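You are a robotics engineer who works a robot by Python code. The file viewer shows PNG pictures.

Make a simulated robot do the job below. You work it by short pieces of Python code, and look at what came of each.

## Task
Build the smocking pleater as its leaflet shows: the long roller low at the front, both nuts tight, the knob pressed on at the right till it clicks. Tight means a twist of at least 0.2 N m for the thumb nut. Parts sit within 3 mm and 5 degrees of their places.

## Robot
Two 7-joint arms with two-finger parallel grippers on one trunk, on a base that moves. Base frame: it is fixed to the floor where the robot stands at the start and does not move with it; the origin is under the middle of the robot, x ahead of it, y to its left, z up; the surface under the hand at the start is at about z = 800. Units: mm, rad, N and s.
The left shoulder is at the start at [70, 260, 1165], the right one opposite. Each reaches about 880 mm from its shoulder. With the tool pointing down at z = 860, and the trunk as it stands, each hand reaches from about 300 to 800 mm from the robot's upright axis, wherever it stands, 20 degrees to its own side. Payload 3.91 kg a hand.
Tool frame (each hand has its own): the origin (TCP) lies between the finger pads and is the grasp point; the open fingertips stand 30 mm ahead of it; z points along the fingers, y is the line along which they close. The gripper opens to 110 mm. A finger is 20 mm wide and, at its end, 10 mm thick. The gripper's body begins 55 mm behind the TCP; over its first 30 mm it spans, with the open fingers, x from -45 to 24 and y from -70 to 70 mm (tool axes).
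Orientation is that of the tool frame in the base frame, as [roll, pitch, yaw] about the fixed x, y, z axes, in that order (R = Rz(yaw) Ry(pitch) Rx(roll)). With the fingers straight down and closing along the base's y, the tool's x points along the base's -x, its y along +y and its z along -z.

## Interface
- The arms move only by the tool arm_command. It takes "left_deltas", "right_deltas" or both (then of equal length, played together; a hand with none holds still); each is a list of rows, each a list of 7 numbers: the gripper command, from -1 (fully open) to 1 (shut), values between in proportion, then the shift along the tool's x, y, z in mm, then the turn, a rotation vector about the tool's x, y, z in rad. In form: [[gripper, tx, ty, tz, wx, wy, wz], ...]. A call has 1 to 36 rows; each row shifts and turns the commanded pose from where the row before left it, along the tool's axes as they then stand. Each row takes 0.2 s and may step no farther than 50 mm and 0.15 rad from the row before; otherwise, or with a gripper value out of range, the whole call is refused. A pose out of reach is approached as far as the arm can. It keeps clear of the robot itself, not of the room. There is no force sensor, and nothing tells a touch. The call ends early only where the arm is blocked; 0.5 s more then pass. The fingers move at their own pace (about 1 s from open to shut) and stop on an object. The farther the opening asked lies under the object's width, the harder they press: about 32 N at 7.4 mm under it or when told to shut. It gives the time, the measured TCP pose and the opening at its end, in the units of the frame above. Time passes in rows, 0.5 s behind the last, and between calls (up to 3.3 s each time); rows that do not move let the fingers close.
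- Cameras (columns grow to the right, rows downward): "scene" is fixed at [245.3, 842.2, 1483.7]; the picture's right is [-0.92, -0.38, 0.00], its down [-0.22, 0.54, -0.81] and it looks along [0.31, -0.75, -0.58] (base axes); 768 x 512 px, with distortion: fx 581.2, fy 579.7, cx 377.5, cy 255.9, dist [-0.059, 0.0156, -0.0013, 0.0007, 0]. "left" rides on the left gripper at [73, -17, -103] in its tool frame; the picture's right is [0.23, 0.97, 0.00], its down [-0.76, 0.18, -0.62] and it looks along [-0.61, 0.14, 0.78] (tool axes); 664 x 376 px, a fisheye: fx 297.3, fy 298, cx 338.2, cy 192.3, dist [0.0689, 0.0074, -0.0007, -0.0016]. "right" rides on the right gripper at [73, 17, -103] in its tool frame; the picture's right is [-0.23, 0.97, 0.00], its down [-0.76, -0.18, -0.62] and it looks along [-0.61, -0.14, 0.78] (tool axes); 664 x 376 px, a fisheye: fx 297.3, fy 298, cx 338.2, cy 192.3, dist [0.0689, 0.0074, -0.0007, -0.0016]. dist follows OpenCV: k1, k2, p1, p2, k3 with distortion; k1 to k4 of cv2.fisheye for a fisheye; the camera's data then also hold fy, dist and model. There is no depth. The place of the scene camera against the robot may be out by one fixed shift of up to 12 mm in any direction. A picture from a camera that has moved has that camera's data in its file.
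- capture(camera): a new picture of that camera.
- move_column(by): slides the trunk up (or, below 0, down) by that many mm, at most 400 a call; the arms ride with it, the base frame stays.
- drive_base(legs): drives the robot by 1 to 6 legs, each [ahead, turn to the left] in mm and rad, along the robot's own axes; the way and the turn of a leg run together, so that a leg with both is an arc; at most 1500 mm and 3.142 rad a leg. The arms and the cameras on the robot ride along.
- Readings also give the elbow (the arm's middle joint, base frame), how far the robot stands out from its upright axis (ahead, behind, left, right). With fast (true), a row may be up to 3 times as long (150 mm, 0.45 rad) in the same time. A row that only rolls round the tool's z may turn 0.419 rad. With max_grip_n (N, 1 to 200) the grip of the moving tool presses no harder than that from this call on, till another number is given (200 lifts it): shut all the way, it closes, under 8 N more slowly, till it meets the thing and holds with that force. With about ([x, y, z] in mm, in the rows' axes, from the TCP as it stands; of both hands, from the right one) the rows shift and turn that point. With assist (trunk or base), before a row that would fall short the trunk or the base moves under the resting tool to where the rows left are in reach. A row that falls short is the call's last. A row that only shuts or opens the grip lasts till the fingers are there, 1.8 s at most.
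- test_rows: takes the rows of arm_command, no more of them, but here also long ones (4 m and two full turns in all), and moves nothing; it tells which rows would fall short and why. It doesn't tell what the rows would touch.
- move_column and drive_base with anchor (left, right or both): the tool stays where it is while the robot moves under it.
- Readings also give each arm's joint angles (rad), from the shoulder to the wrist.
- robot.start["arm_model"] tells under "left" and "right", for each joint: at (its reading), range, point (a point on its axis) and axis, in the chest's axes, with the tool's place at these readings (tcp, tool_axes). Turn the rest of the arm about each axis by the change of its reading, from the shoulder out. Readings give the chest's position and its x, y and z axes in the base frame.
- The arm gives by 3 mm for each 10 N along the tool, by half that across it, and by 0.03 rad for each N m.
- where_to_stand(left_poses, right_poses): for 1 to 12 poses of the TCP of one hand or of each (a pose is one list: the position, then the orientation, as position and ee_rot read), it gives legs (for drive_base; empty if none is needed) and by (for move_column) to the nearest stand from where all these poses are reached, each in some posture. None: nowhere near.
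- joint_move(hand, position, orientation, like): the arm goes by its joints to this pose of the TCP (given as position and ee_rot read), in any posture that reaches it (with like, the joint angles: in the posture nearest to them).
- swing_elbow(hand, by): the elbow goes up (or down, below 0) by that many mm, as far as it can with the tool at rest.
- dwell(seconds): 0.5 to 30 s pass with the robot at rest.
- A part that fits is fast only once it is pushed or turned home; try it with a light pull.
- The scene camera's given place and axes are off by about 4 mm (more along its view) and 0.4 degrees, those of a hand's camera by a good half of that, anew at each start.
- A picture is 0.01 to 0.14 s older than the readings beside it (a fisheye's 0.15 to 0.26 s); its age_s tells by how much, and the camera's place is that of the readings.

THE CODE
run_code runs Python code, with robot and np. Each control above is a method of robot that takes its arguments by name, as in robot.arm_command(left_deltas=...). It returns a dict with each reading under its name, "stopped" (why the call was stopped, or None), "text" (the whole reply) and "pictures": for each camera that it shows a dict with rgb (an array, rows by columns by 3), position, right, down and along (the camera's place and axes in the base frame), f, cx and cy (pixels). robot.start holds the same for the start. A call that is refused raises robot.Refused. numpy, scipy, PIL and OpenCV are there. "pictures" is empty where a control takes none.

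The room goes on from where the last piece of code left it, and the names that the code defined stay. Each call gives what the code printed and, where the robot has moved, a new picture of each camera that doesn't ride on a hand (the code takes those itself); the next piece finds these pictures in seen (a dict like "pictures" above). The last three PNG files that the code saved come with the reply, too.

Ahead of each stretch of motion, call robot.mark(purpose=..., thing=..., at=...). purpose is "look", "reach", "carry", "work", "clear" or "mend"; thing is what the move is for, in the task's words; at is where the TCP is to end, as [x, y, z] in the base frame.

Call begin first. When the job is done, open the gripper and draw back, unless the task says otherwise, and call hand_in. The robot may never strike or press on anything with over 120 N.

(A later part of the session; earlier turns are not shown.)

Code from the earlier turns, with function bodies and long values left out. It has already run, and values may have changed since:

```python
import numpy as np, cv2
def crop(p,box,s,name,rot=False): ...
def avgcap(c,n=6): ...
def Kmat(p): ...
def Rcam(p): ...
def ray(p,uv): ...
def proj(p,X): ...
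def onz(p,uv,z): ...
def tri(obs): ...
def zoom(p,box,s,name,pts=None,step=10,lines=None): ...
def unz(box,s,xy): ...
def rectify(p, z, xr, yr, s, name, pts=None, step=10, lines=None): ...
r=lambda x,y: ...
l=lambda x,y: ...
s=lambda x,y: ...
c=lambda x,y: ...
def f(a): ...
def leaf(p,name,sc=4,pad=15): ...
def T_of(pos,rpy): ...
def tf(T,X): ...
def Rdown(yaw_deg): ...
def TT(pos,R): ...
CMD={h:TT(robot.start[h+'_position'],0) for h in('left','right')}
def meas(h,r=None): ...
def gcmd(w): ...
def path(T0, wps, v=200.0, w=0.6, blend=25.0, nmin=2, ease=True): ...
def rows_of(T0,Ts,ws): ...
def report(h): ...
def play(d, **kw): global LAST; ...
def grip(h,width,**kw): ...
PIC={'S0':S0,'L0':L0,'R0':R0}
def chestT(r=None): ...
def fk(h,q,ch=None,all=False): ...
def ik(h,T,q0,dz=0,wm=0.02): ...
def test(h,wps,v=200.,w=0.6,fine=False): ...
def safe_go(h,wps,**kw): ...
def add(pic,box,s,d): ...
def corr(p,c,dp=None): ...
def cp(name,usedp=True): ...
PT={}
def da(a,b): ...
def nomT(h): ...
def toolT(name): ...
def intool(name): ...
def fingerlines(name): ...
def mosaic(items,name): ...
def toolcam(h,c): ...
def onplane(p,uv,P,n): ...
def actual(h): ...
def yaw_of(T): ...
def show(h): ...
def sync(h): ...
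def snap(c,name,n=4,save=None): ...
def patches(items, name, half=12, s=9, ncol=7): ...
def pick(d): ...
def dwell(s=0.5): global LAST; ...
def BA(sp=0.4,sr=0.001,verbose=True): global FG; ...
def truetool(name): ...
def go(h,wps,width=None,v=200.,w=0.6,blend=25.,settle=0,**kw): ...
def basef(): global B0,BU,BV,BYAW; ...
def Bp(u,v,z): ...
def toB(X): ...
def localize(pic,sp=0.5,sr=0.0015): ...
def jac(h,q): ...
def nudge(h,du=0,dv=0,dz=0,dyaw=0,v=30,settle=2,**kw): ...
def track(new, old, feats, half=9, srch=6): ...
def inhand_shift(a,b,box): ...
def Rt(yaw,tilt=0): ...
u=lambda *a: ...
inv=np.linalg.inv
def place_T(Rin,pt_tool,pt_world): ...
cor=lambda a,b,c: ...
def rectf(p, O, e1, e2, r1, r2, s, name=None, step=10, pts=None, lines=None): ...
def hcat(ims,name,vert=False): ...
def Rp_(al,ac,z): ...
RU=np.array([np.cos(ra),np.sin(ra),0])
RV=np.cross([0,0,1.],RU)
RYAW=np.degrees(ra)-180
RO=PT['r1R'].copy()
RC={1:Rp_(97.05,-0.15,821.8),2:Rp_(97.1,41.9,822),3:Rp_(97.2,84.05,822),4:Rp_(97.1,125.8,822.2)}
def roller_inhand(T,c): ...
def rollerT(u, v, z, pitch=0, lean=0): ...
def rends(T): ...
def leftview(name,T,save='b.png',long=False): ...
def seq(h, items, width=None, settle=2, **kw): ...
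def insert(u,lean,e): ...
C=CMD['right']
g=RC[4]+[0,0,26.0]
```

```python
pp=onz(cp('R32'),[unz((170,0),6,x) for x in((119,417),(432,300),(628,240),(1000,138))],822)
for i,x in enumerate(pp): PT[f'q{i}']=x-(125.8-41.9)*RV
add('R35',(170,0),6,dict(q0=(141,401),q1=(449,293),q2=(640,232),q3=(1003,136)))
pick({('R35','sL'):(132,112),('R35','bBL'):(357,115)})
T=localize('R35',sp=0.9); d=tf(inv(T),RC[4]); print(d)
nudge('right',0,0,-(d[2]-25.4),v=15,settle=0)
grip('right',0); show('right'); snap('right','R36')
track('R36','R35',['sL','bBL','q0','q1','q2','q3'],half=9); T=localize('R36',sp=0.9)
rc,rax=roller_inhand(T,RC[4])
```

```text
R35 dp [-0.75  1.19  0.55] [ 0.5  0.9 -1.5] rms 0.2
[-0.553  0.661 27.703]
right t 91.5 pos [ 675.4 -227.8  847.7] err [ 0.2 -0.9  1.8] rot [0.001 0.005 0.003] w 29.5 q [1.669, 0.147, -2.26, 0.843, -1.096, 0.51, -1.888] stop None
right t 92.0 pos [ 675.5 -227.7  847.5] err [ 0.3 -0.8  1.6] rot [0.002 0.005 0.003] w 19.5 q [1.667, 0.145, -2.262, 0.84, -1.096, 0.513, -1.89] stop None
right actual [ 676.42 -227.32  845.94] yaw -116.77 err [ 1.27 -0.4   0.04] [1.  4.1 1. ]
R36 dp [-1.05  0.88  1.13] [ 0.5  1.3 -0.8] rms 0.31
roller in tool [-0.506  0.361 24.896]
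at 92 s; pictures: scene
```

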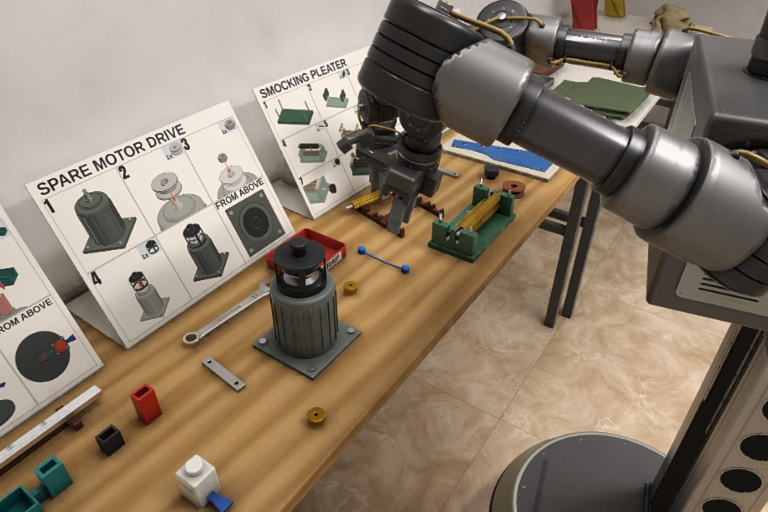

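```python
LEAN=43
robot.mark(purpose='carry',thing='upper back roller',at=list(rollerT(10.5,0,852.5,0,LEAN)[:3,3]))
C=CMD['right']
safe_go('right',[TT(C[:3,3]+[0,0,55],C[:3,:3]),rollerT(110,-2.5,905,1,20),rollerT(12,-2.5,903,2,LEAN-3),rollerT(10.5,-2.5,875,3,LEAN)],v=170,blend=25,settle=2)
A=show('right'); snap('right','R37',save='a.png'); print(rends(A))
leftview('L28',A)
patches([('R37',k) for k in('sL','sR','kAB')],'c.png',half=14,s=8,ncol=5)
```

```text
TEST every row is in reach
right t 94.7 pos [ 471.5 -195.   893.2] err [ 1.  -0.8  0. ] rot [-0.003 -0.003 -0.   ] w 19.5 q [1.775, 0.216, -2.314, 1.33, -1.288, 1.054, -2.0] stop None
right actual [ 471.54 -193.7   893.29] yaw -102.4 err [1.03 0.52 0.14] [-2.4 -2.9 -0.8]
[[ 11.535  79.097 870.704]
 [ 11.452  -1.784 875.086]
 [ 11.37  -82.666 879.468]]
lost pBR 0.04645790532231331
lost pul 0.43743082880973816
L28 dp [ 0.86  0.74 -0.46] [ 0.  -0.8 -0.1] rms 0.17
at 95 s; pictures: scene, a.png, b.png, c.png
```

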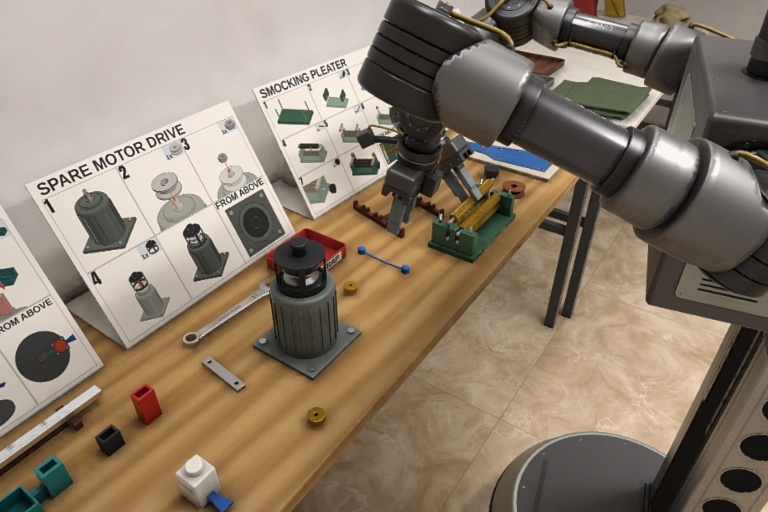

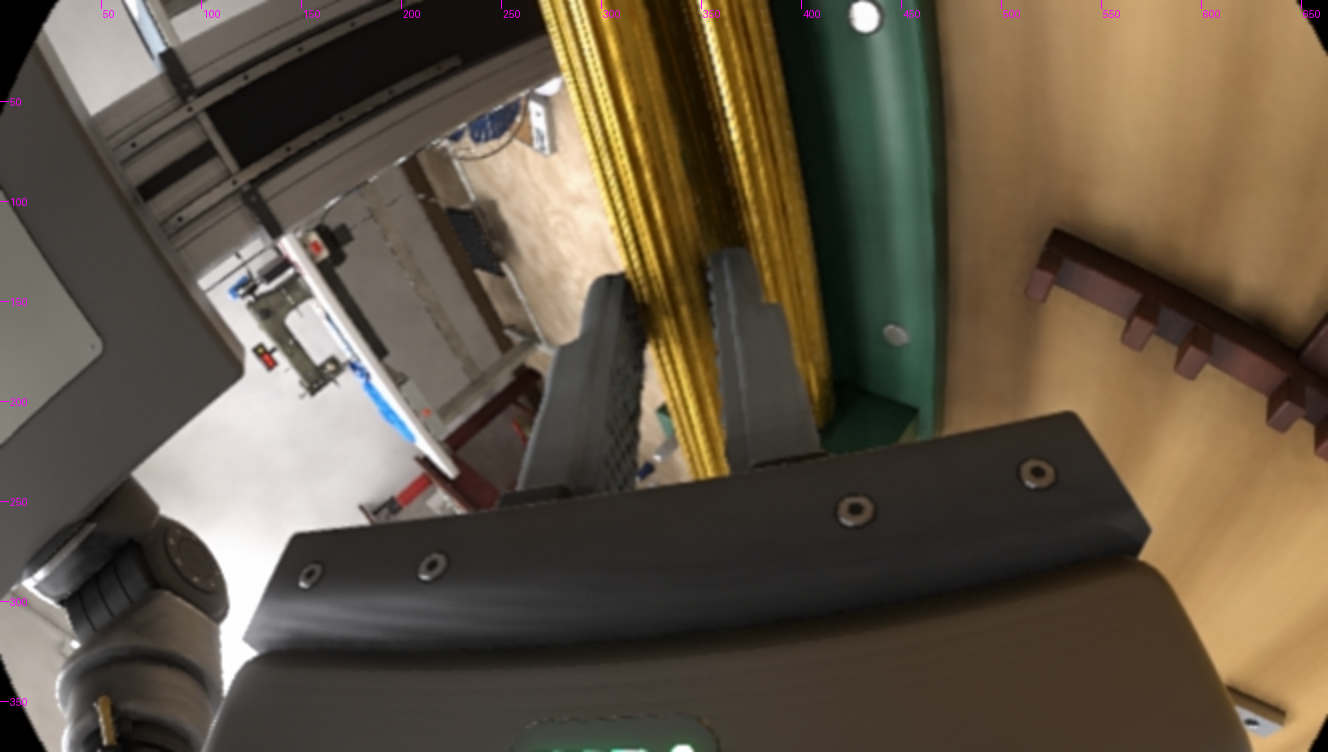

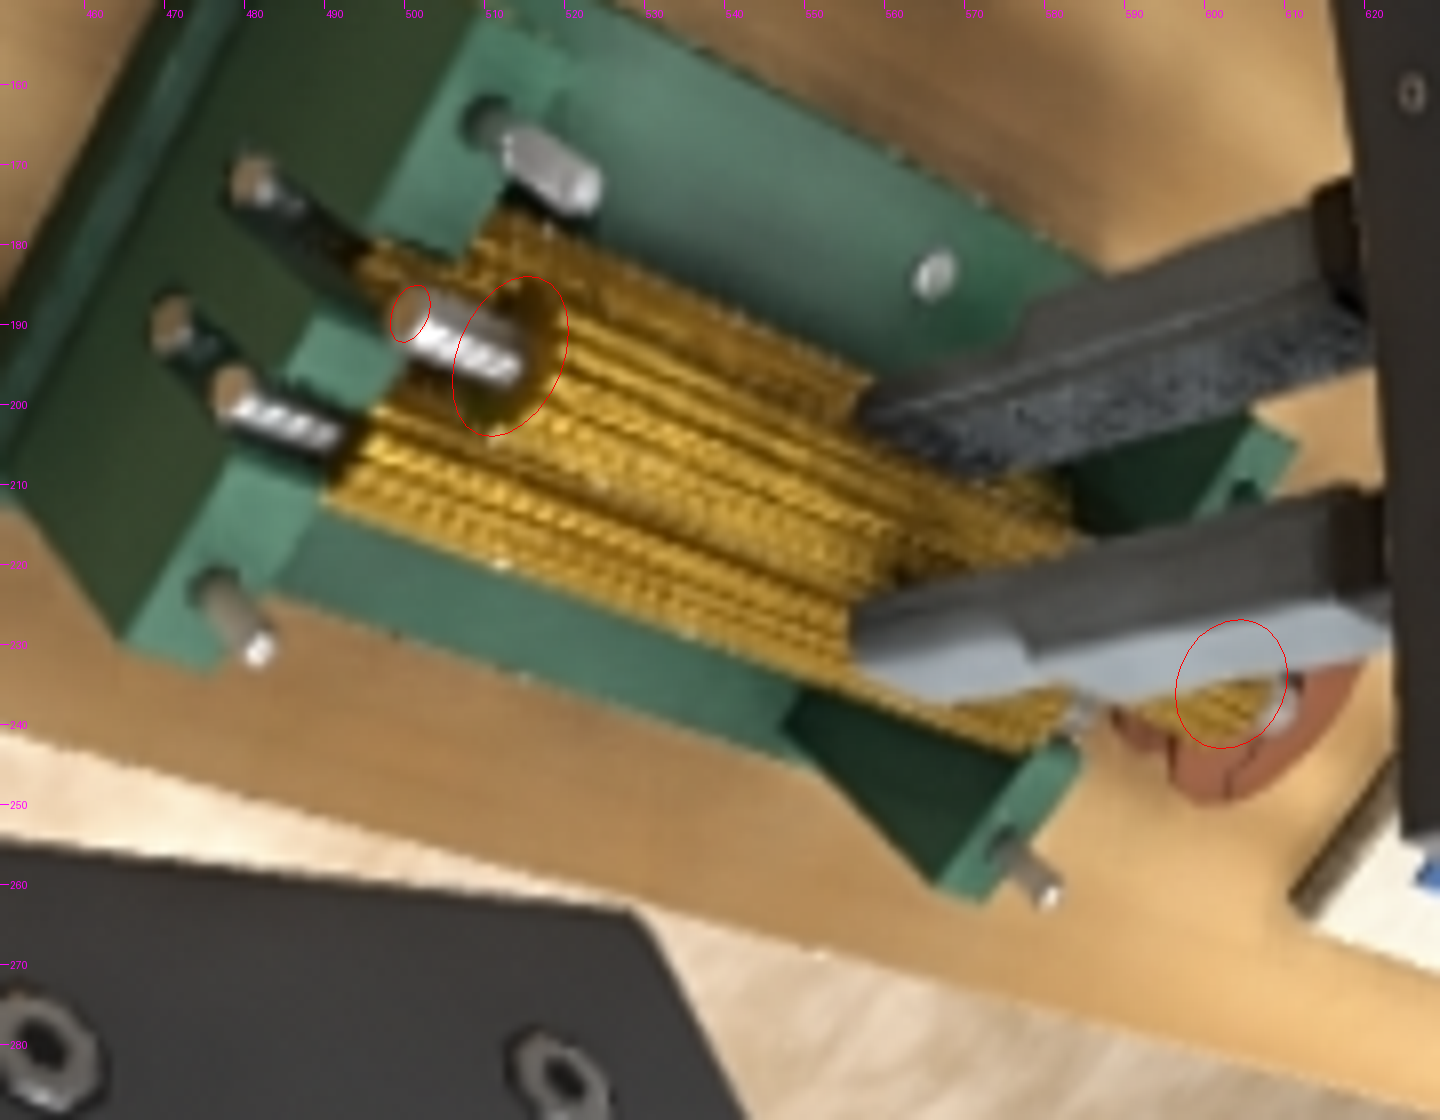

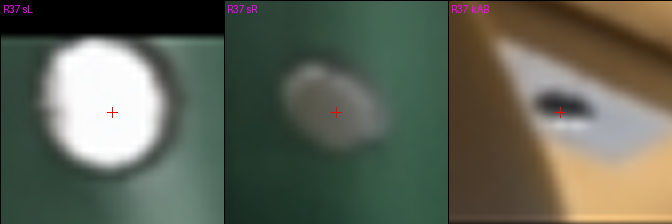

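```python
pick({('R37','sL'):(104,103),('R37','sR'):(332,110),('R37','kAB'):(566,113)})
T=localize('R37',sp=0.8); e=rends(T)[1]-rends(CMD['right'])[1]; print(rends(T),e)
if np.abs(e).max()<2.5:
    e[0]+=0.3
    A=insert(10.5,LEAN,e)
    r3=rends(A)
    if abs(r3[1,2]-858)<2.5 and abs(r3[0,2]-r3[2,2])<1.5:
        go('right',[rollerT(10.5,-0.3,852.5,0,LEAN)],v=25,settle=1); A=show('right'); print(rends(A))
    snap('right','R38',save='a.png'); leftview('L29',A)
```

```text
R37 dp [-0.07 -0.7  -0.56] [-0.5 -0.3 -1.1] rms 0.12
[[ 11.66   78.477 870.102]
 [ 11.485  -2.403 874.517]
 [ 11.311 -83.282 878.932]] [ 0.985  0.097 -0.483]
right t 98.4 pos [ 470.7 -193.8  877.5] err [-0.1 -1.1  1.3] rot [-0.005 -0.001 -0.001] w 19.5 q [1.74, 0.246, -2.283, 1.335, -1.246, 1.021, -1.991] stop None
right actual [ 470.75 -191.17  877.43] yaw -102.61 err [-0.1   1.55  1.23] [-3.7 -2.9 -4.7]
[[ 10.518  82.517 858.926]
 [ 10.139   1.518 859.167]
 [  9.76  -79.481 859.407]]
right t 99.2 pos [ 470.5 -192.9  871.8] err [-0.3  0.1  1.1] rot [-0.005 -0.001  0.001] w 19.5 q [1.731, 0.241, -2.288, 1.326, -1.239, 1.018, -1.995] stop None
right actual [ 471.7  -192.35  871.96] yaw -102.34 err [0.91 0.66 1.25] [-5.5 -2.7  0.2]
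[[ 11.307  81.443 853.298]
 [ 11.322   0.444 853.691]
 [ 11.337 -80.555 854.083]]
lost sR 0.3231815993785858
lost pBR 0.40491020679473877
lost pul 0.5795781016349792
L29 dp [0.25 0.3  0.16] [ 1.4 -0.3  1.1] rms 0.21
at 99 s; pictures: scene, a.png, b.png
```

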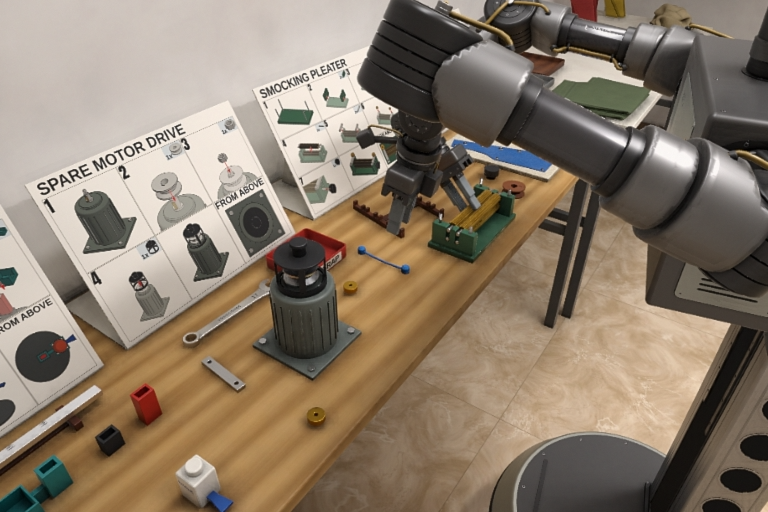

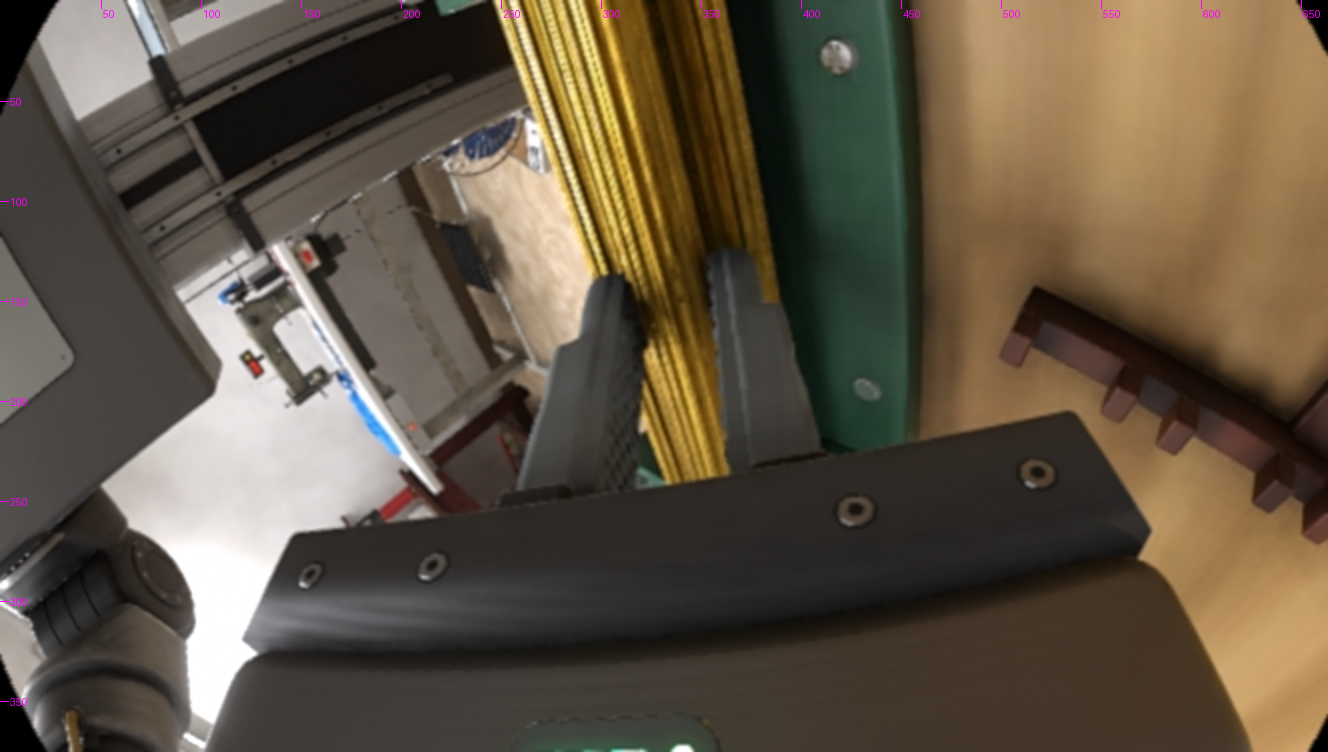

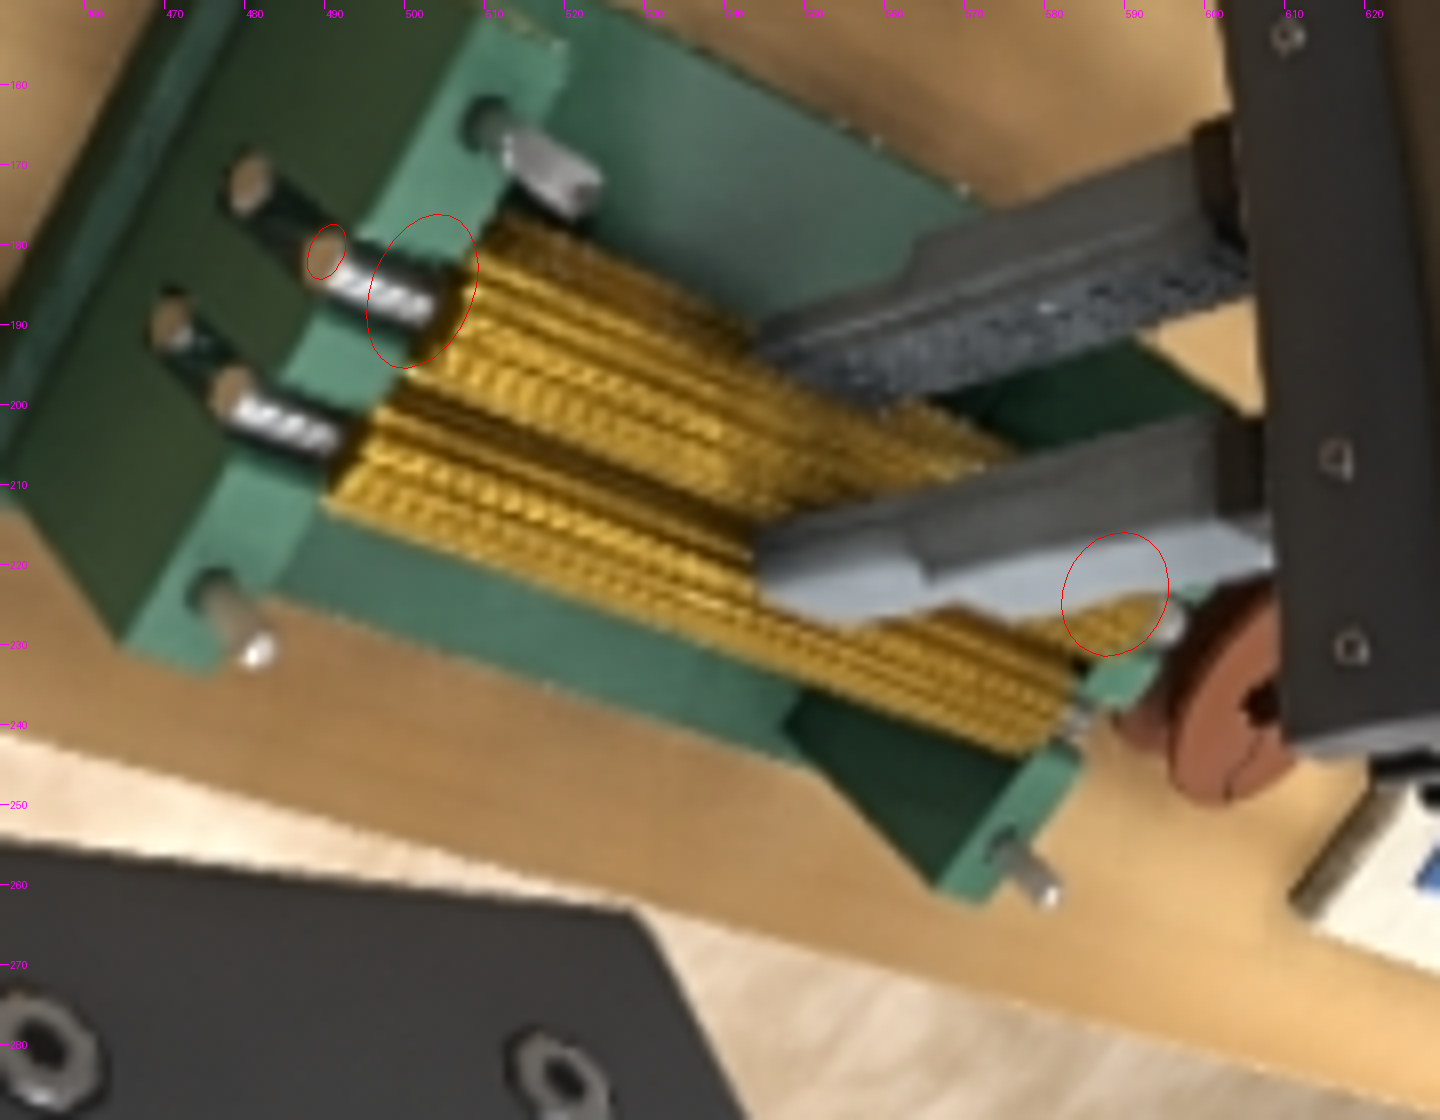

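```python
C=CMD['right']
robot.mark(purpose='clear',thing='upper back roller',at=list(C[:3,3]-40*C[:3,2]))
grip('right',26.5)
kA=(PT['kAF']+PT['kAB'])/2; kAy=np.degrees(np.arctan2(*(PT['kAB']-PT['kAF'])[[1,0]]))
kBc=(PT['kBF']+PT['kBB'])/2; kBy=np.degrees(np.arctan2(*(PT['kBB']-PT['kBF'])[[1,0]])); print(kA,kAy,kBc,kBy)
CMD['left'][:3,3]+=[0.3,-0.3,2.8]
wr=[TT(C[:3,3]-45*C[:3,2]+[0,0,10],C[:3,:3]),TT([kA[0],kA[1],905],kAy-180)]
RkB=Rt(180+kBy,10)
wl=[TT([525,170,1050],Rt(171,11)),TT([615,335,1048],Rt(165,10)),TT(np.array([kBc[0],kBc[1],803])-105*RkB[:,2],RkB)]
ok=all('every row is in reach' in test(h,w)['text'] for h,w in(('right',wr),('left',wl)))
if ok:
    robot.mark(purpose='reach',thing='both keeper bars',at=[kA[0],kA[1],831])
    Tr=path(CMD['right'],wr,v=150,w=0.68,blend=25); Tl=path(CMD['left'],wl,v=190,w=0.7,blend=45)
    Tr+=[Tr[-1]]*2; Tl+=[Tl[-1]]*2
    play({'right':(Tr,[26.5]*3+[32]*(len(Tr)-3)),'left':(Tl,33)})
    show('right');show('left')
    snap('right','R39',save='a.png'); snap('left','L30',save='b.png')
    patches([('R39',k) for k in('kAF','kAB','knob','bBR','sR','pBR')]+[('L30',k) for k in('kBF','kBB','m1','m2','n1')],'c.png',half=14,s=8,ncol=6)
```

```text
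right t 99.9 pos [ 469.6 -193.1  872.4] err [-1.2 -0.1  1.7] rot [ 0.004  0.001 -0.   ] w 26.5 q [1.73, 0.246, -2.286, 1.33, -1.237, 1.019, -1.998] stop None
[ 584.494 -422.415  807.313] -14.052931658051225 [700.626 359.46  806.364] -18.41620668801346
TEST every row is in reach
TEST every row is in reach
right t 103.8 pos [ 582.1 -422.9  906.2] err [-2.4 -0.5  1.2] rot [-0.003  0.001 -0.002] w 32.6 q [1.84, 0.735, -2.108, 1.365, -1.264, 0.264, -0.709] stop None
left t 103.8 pos [686.1 366.4 908.1] err [2.8 1.2 1.7] rot [ 0.002 -0.002 -0.001] w 32.7 q [1.794, 0.51, -2.18, 1.054, -1.04, 0.36, -1.267] stop None
right actual [ 581.8  -421.98  905.85] yaw 165.91 err [-2.7   0.44  0.85] [-4.2  1.3 -0.6]
left actual [685.25 365.53 909.66] yaw 161.5 err [1.92 0.31 3.26] [ 2.2 -4.  -0.8]
at 104 s; pictures: scene, a.png, b.png, c.png
```

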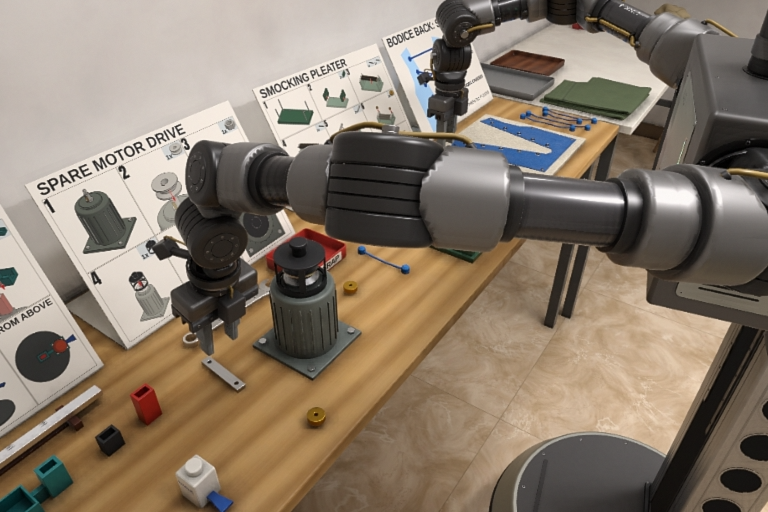

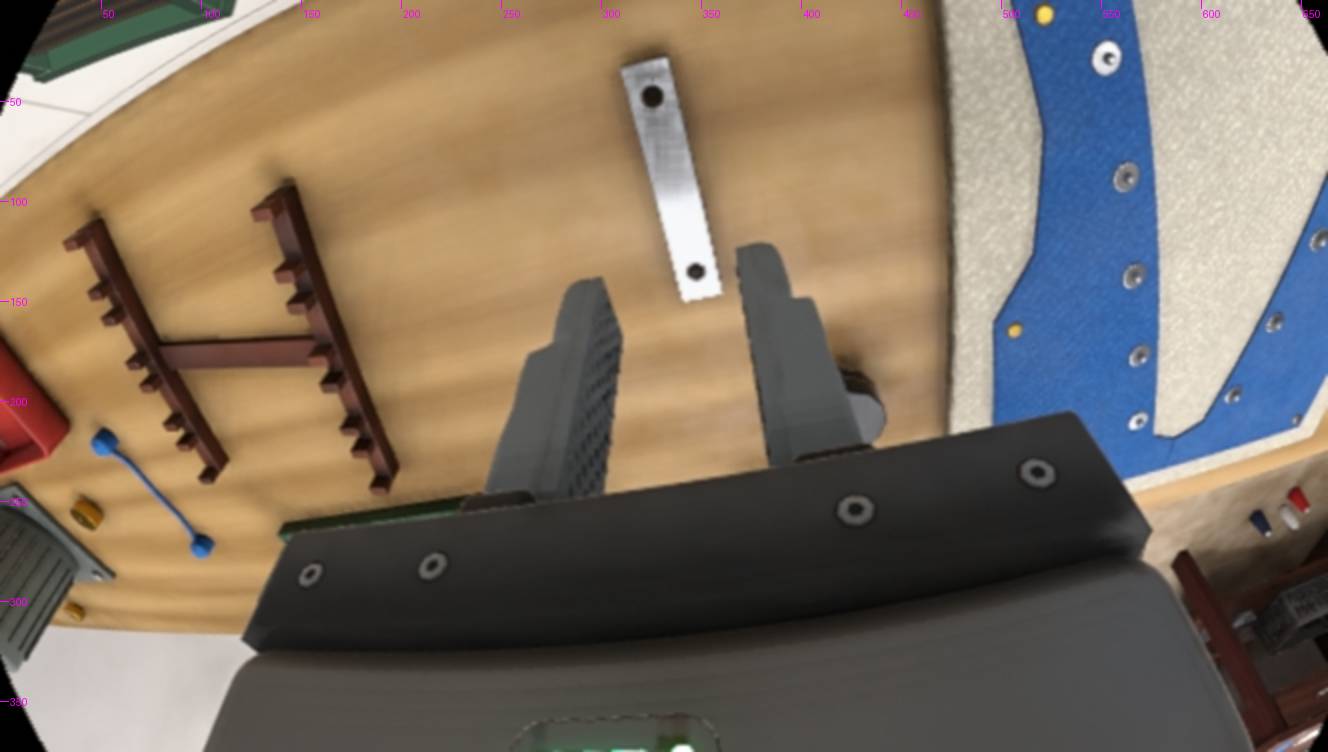

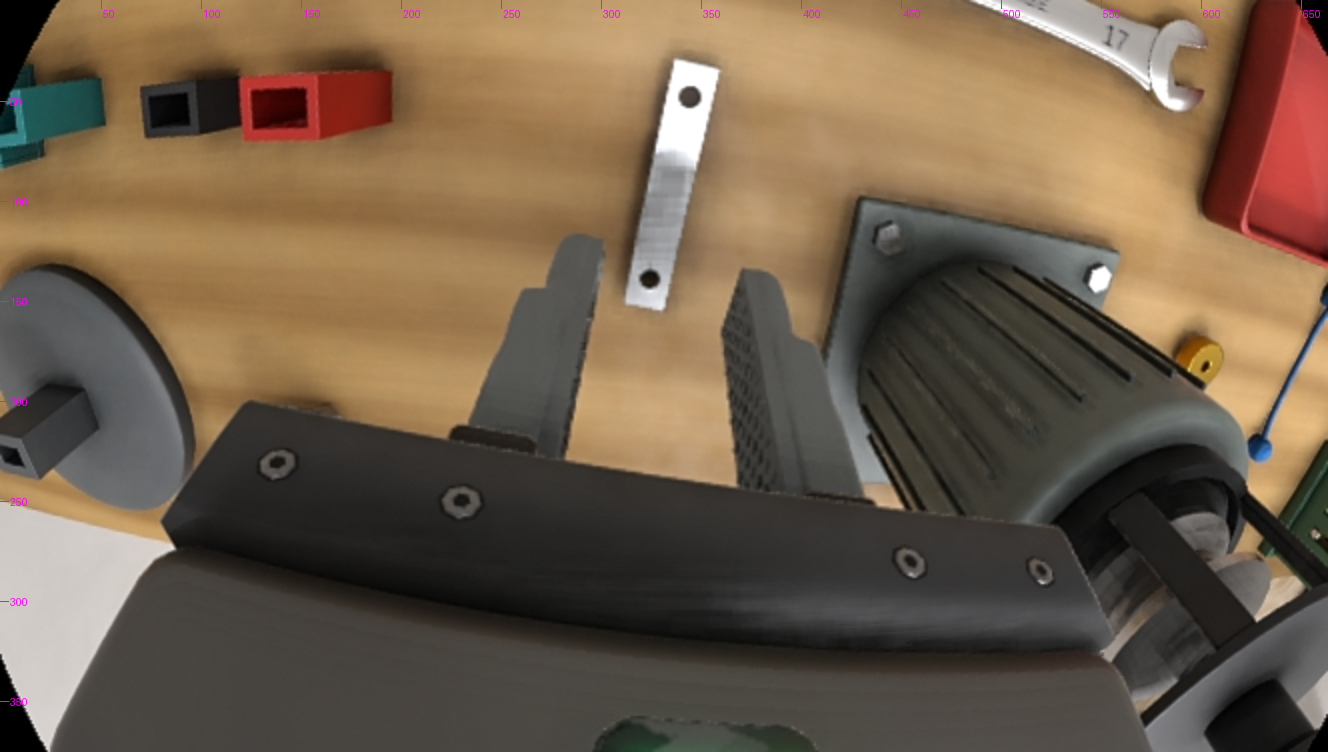

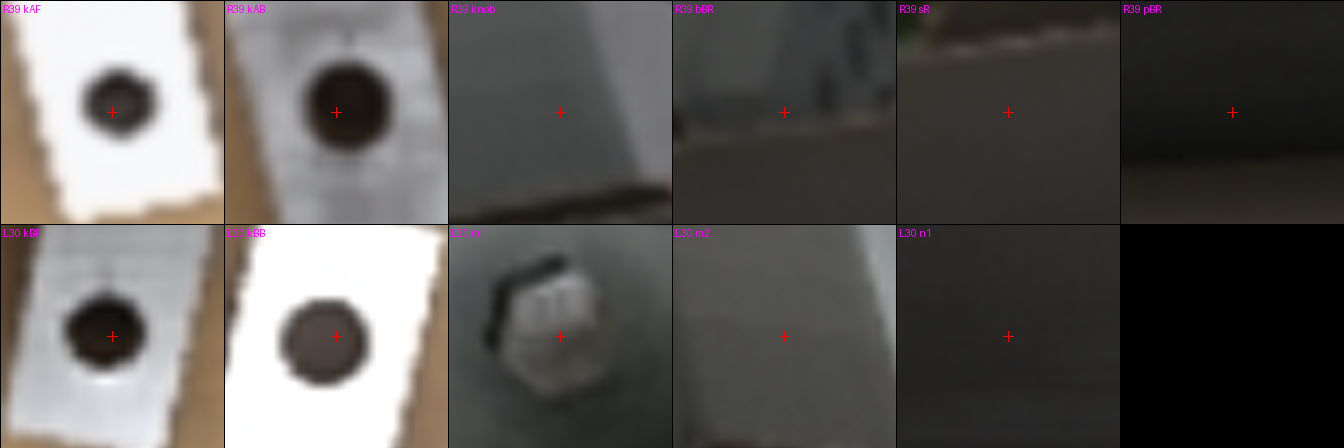

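```python
pick({('R39','kAF'):(119,103),('R39','kAB'):(347,105),('L30','kBF'):(105,335),('L30','kBB'):(324,342),('L30','m1'):(553,334)})
Tr_=localize('R39',sp=0.8); Tl_=localize('L30',sp=0.8)
er=Tr_[:3,3]-CMD['right'][:3,3]; el=Tl_[:3,3]-CMD['left'][:3,3]; print(er,el)
CMD['right'][:3,3]+=0.6*er; CMD['left'][:3,3]+=0.7*el
gr=TT([kA[0],kA[1],831.0],kAy-180); gl=TT(np.array([kBc[0],kBc[1],832.2])-28*RkB[:,2]*[1,1,0],RkB)
ok=all('every row is in reach' in test(h,w)['text'] for h,w in(('right',[gr]),('left',[gl])))
if ok:
    Tr=path(CMD['right'],[gr],v=75); Tl=path(CMD['left'],[gl],v=75)
    play({'right':(Tr+[Tr[-1]]*2,32),'left':(Tl+[Tl[-1]]*2,33)})
    show('right');show('left')
    snap('right','R40',save='a.png'); snap('left','L31',save='b.png')
    patches([('R40',k) for k in('kAF','kAB')]+[('L31',k) for k in('kBF','kBB','m1')],'c.png',half=16,s=8,ncol=6)
```

```text
R39 dp [-0.06  0.81  0.52] [0.6 0.2 0.1] rms 0.15
L30 dp [ 0.09 -0.68  0.37] [-0.4 -0.  -0.7] rms 0.31
[-2.787  1.302  1.402] [ 2.012 -0.382  3.628]
TEST every row is in reach
TEST every row is in reach
right t 106.5 pos [ 584.6 -423.8  830.8] err [ 0.1 -1.4 -0.2] rot [-0.003 -0.     0.   ] w 32.6 q [1.682, 0.714, -2.112, 1.292, -1.143, 0.202, -0.728] stop None
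left t 106.5 pos [697.  361.6 831.6] err [ 1.   0.6 -0.6] rot [ 0.002 -0.002 -0.001] w 33.0 q [1.632, 0.447, -2.192, 0.902, -0.93, 0.354, -1.293] stop None
right actual [ 585.81 -423.54  830.75] yaw 166.0 err [ 1.32 -1.13 -0.25] [-3.9 -0.3  0.9]
left actual [696.27 361.66 831.46] yaw 161.47 err [ 0.26  0.66 -0.74] [ 3.1 -4.2 -1.3]
at 107 s; pictures: scene, a.png, b.png, c.png
```

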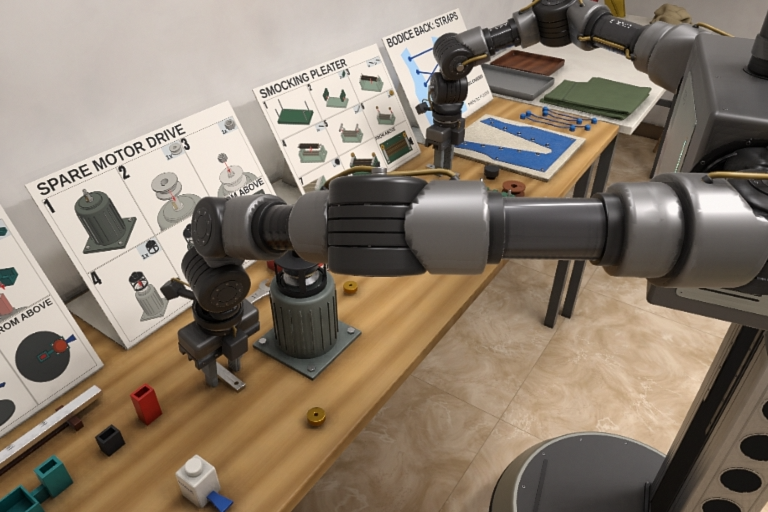

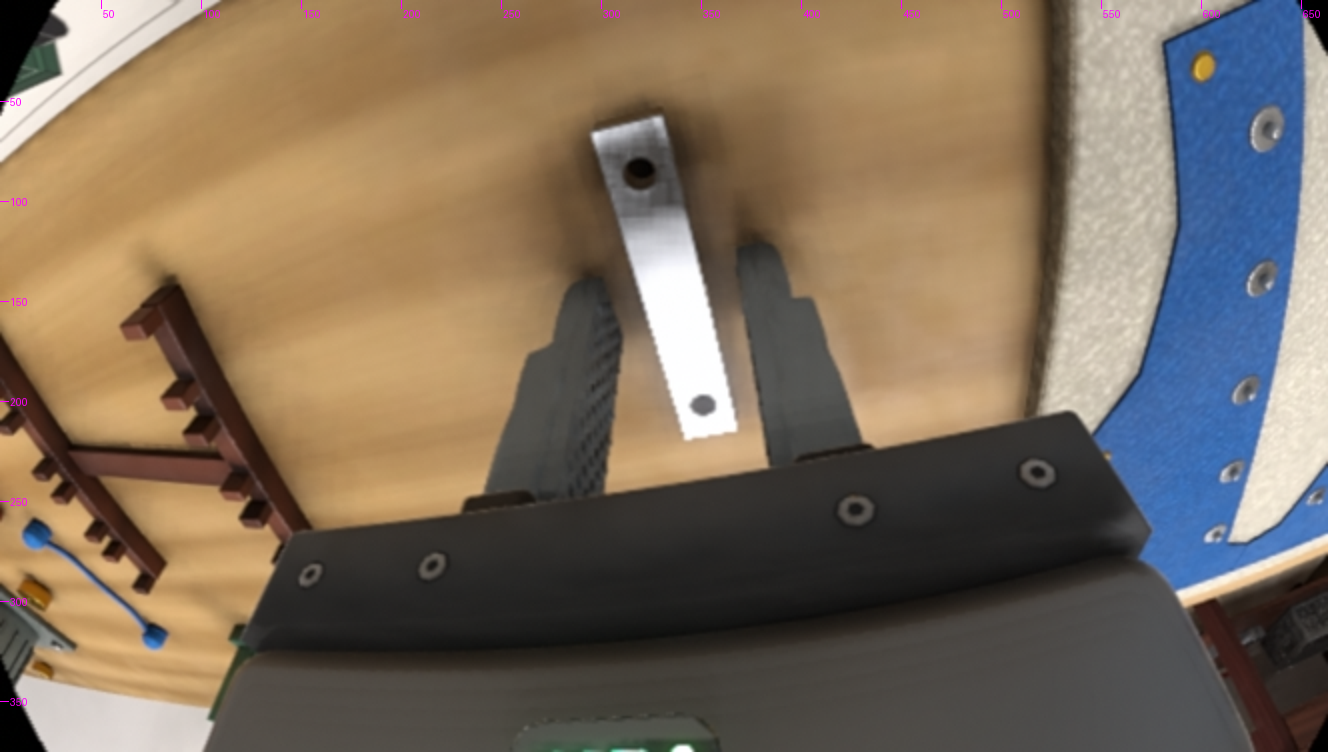

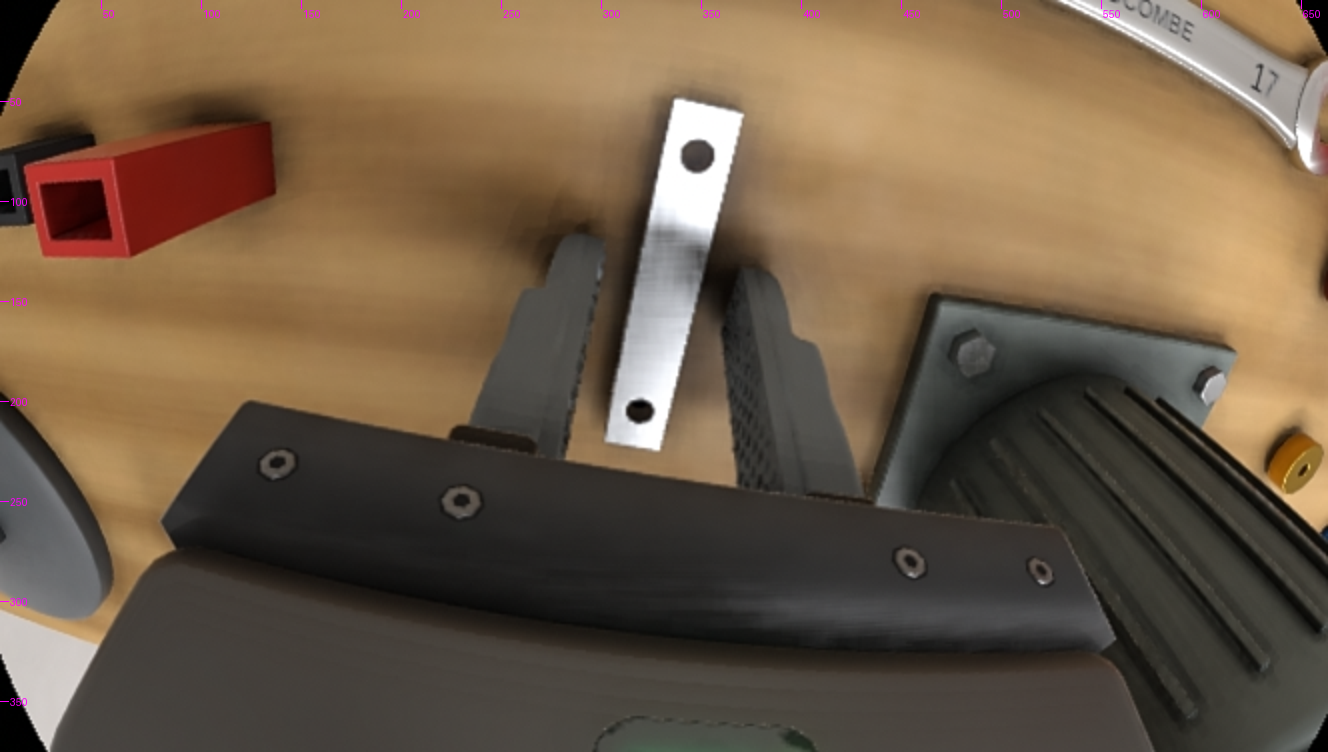

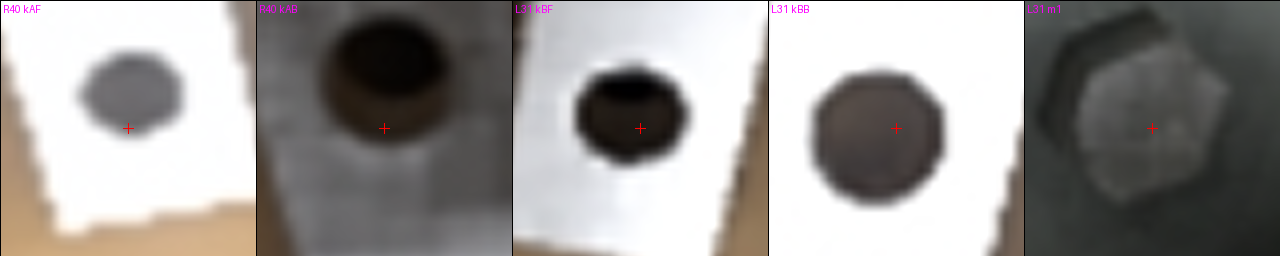

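```python
pick({('R40','kAF'):(131,93),('R40','kAB'):(387,80),('L31','kBF'):(631,116),('L31','kBB'):(878,138),('L31','m1'):(1150,123)})
Tr_=localize('R40',sp=1.2); Tl_=localize('L31',sp=1.2); print(Tr_[:3,3],Tl_[:3,3])
if Tr_[2,3]<833.2 and Tl_[2,3]<834:
    play({'right':([CMD['right']],0),'left':([CMD['left']],0)})
    show('right');show('left'); snap('right','R41'); snap('left','L32')
    mosaic([(PIC['R41'],(280,45,390,235),6),(PIC['L32'],(285,40,395,230),6)],'a.png')
```

```text
R40 dp [-2.06  1.25  0.85] [0.2 0.3 0. ] rms 0.03
L31 dp [ 0.03 -0.77  0.66] [ 0.4  0.2 -1.1] rms 0.88
[ 583.718 -422.266  831.634] [696.278 360.992 832.123]
right t 107.3 pos [ 584.4 -424.3  830.5] err [-0.1 -1.9 -0.5] rot [-0.003  0.001  0.   ] w 15.1 q [1.682, 0.714, -2.112, 1.29, -1.143, 0.204, -0.73] stop None
left t 107.3 pos [696.5 361.5 831.4] err [ 0.5  0.5 -0.8] rot [ 0.001 -0.002 -0.001] w 15.2 q [1.632, 0.447, -2.192, 0.901, -0.93, 0.358, -1.293] stop None
right actual [ 585.81 -422.74  829.79] yaw 166.0 err [ 1.32 -0.33 -1.21] [-3.9 -1.2  0.9]
left actual [696.17 359.79 831.7 ] yaw 161.54 err [ 0.16 -1.21 -0.5 ] [-1.7 -3.3 -0.9]
at 107 s; pictures: scene, a.png
```

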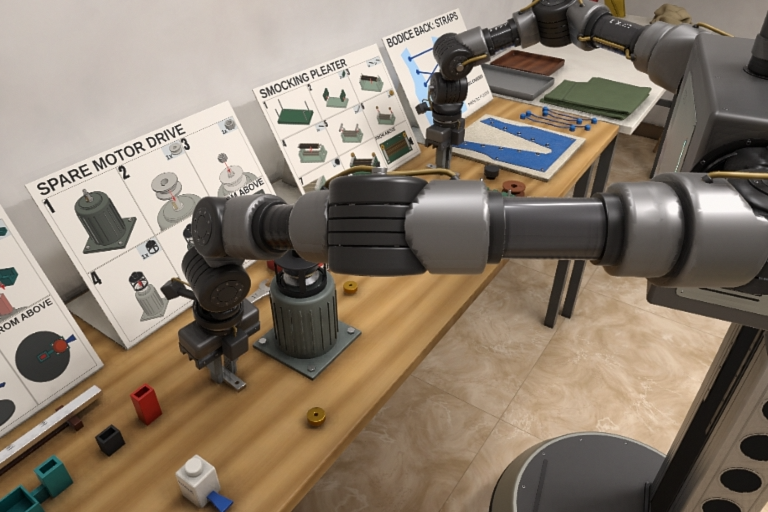

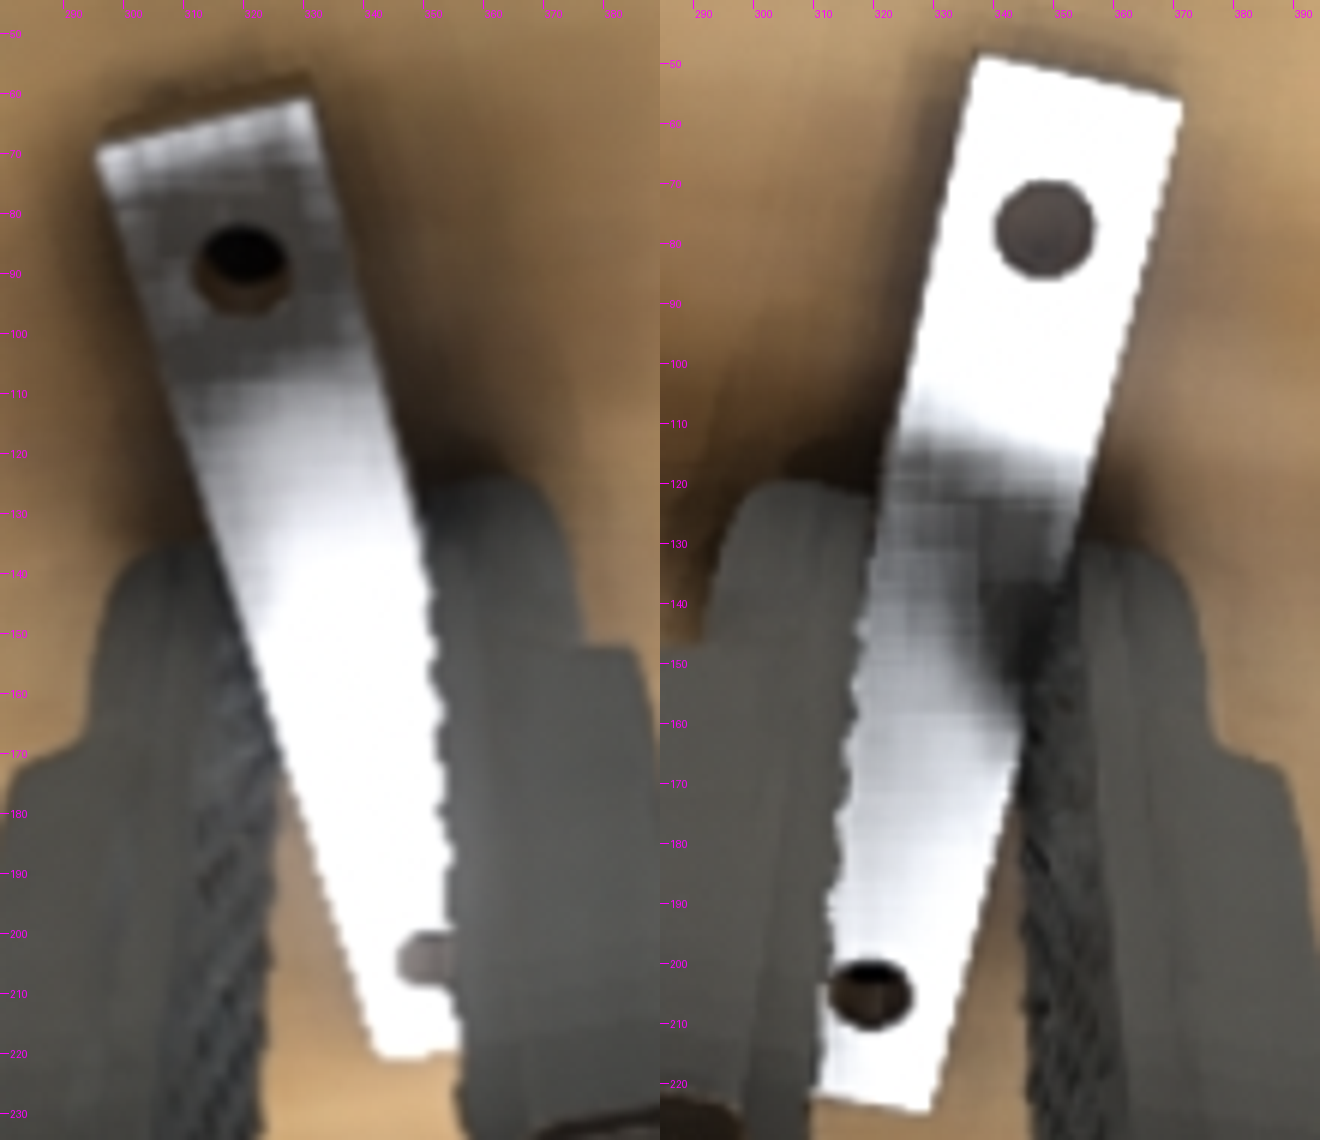

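```python
def bar_inhand(name,uvn,uvf,up_tool,th=6.5):
    q=intool(name); dn,df=ray(q,uvn)[0],ray(q,uvf)[0]; c=q['position']
    a=dn/(-dn@up_tool); b=df/(-df@up_tool); s=67.8/np.linalg.norm(a-b)
    top=np.array([c+s*a,c+s*b]); print('holes (top) in tool',top)
    u=(top[0]-top[1])/67.8
    return top-th*up_tool,np.array([u,np.cross(up_tool,u),up_tool]).T
upR=toolT('R41')[2,:3]; upL=(toolT('L32')[2,:3]+toolT('L31')[2,:3])/2; upL/=np.linalg.norm(upL)
hbR,RinR=bar_inhand('R41',unz((280,45),6,(242,271)),unz((280,45),6,(435,958)),upR)
hbL,RinL=bar_inhand('L32',unz((285,40),6,(1045-660,229)),unz((285,40),6,(871-660,995)),upL)
def clean(Rin):
    # the pads fix the bar square to the closing axis
    u=Rin[:,0].copy(); u[1]=0; u/=np.linalg.norm(u); v=np.array([0,-1.,0]); return np.array([u,v,np.cross(u,v)]).T
print(RinR,RinL); RinR=clean(RinR); RinL=clean(RinL)
Cr,Cl=CMD['right'],CMD['left']
hR=place_T(RinR,hbR[0],Bp(33.88,-89.43,884.5))
wr=[TT(Cr[:3,3]+[0,0,70],Cr[:3,:3]),TT(hR[:3,3]+[25,-25,18],hR[:3,:3]),hR]
wl=[TT(Cl[:3,3]+[-5,8,110],Cl[:3,:3]),TT([600,350,1050],Rt(165,10)),TT([510,190,1050],Rt(167,10)),place_T(RinL,hbL[0],Bp(33.88,190,930))]
ok=all('every row is in reach' in test(h,w)['text'] for h,w in(('right',wr),('left',wl)))
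if ok:
    robot.mark(purpose='carry',thing='keeper bars',at=list(place_T(RinR,hbR[0],Bp(33.88,-89.43,860))[:3,3]))
    Tr=path(Cr,wr,v=120,blend=25); Tl=path(Cl,wl,v=200,blend=45)
    Tr+=[Tr[-1]]*2; Tl+=[Tl[-1]]*2
    play({'right':(Tr,0),'left':(Tl,0)})
    A=show('right');show('left'); print(toB(tf(A,hbR)))
    snap('right','R42',save='a.png'); snap('left','L33',save='b.png')
    mosaic([(PIC['R42'],(280,45,390,235),6),(PIC['L33'],(285,40,395,230),6)],'c.png')
```

```text
holes (top) in tool [[ 33.212  -0.247  24.203]
 [-34.587   0.164  24.059]]
holes (top) in tool [[ 33.757  -0.035  31.096]
 [-32.973   0.203  19.099]]
[[ 1.    -0.006  0.002]
 [-0.006 -1.     0.003]
 [ 0.002 -0.003 -1.   ]] [[ 0.984 -0.004  0.177]
 [-0.004 -1.    -0.002]
 [ 0.177  0.001 -0.984]]
TEST every row is in reach
TEST every row is in reach
right t 111.6 pos [ 425.5 -275.6  915.4] err [ 0.2 -0.5  0.3] rot [-0.006  0.004 -0.003] w 15.0 q [1.927, 0.714, -2.037, 2.227, -1.236, 0.079, 0.11] stop None
left t 111.6 pos [479.    2.2 958.8] err [-0.9  2.9 -2.3] rot [-0.001 -0.002 -0.005] w 15.2 q [1.957, 0.01, -1.89, 1.843, -1.171, 0.11, 0.035] stop None
right actual [ 426.04 -273.98  916.4 ] yaw 167.48 err [0.78 1.11 1.27] [-4.4  5.8 -2.4]
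left actual [479.01   1.29 958.84] yaw 167.26 err [-0.9   2.03 -2.3 ] [-1.4 -1.4 -6.3]
[[ 34.26  -88.427 885.608]
 [-33.539 -88.678 885.931]]
at 112 s; pictures: scene, a.png, b.png, c.png
```

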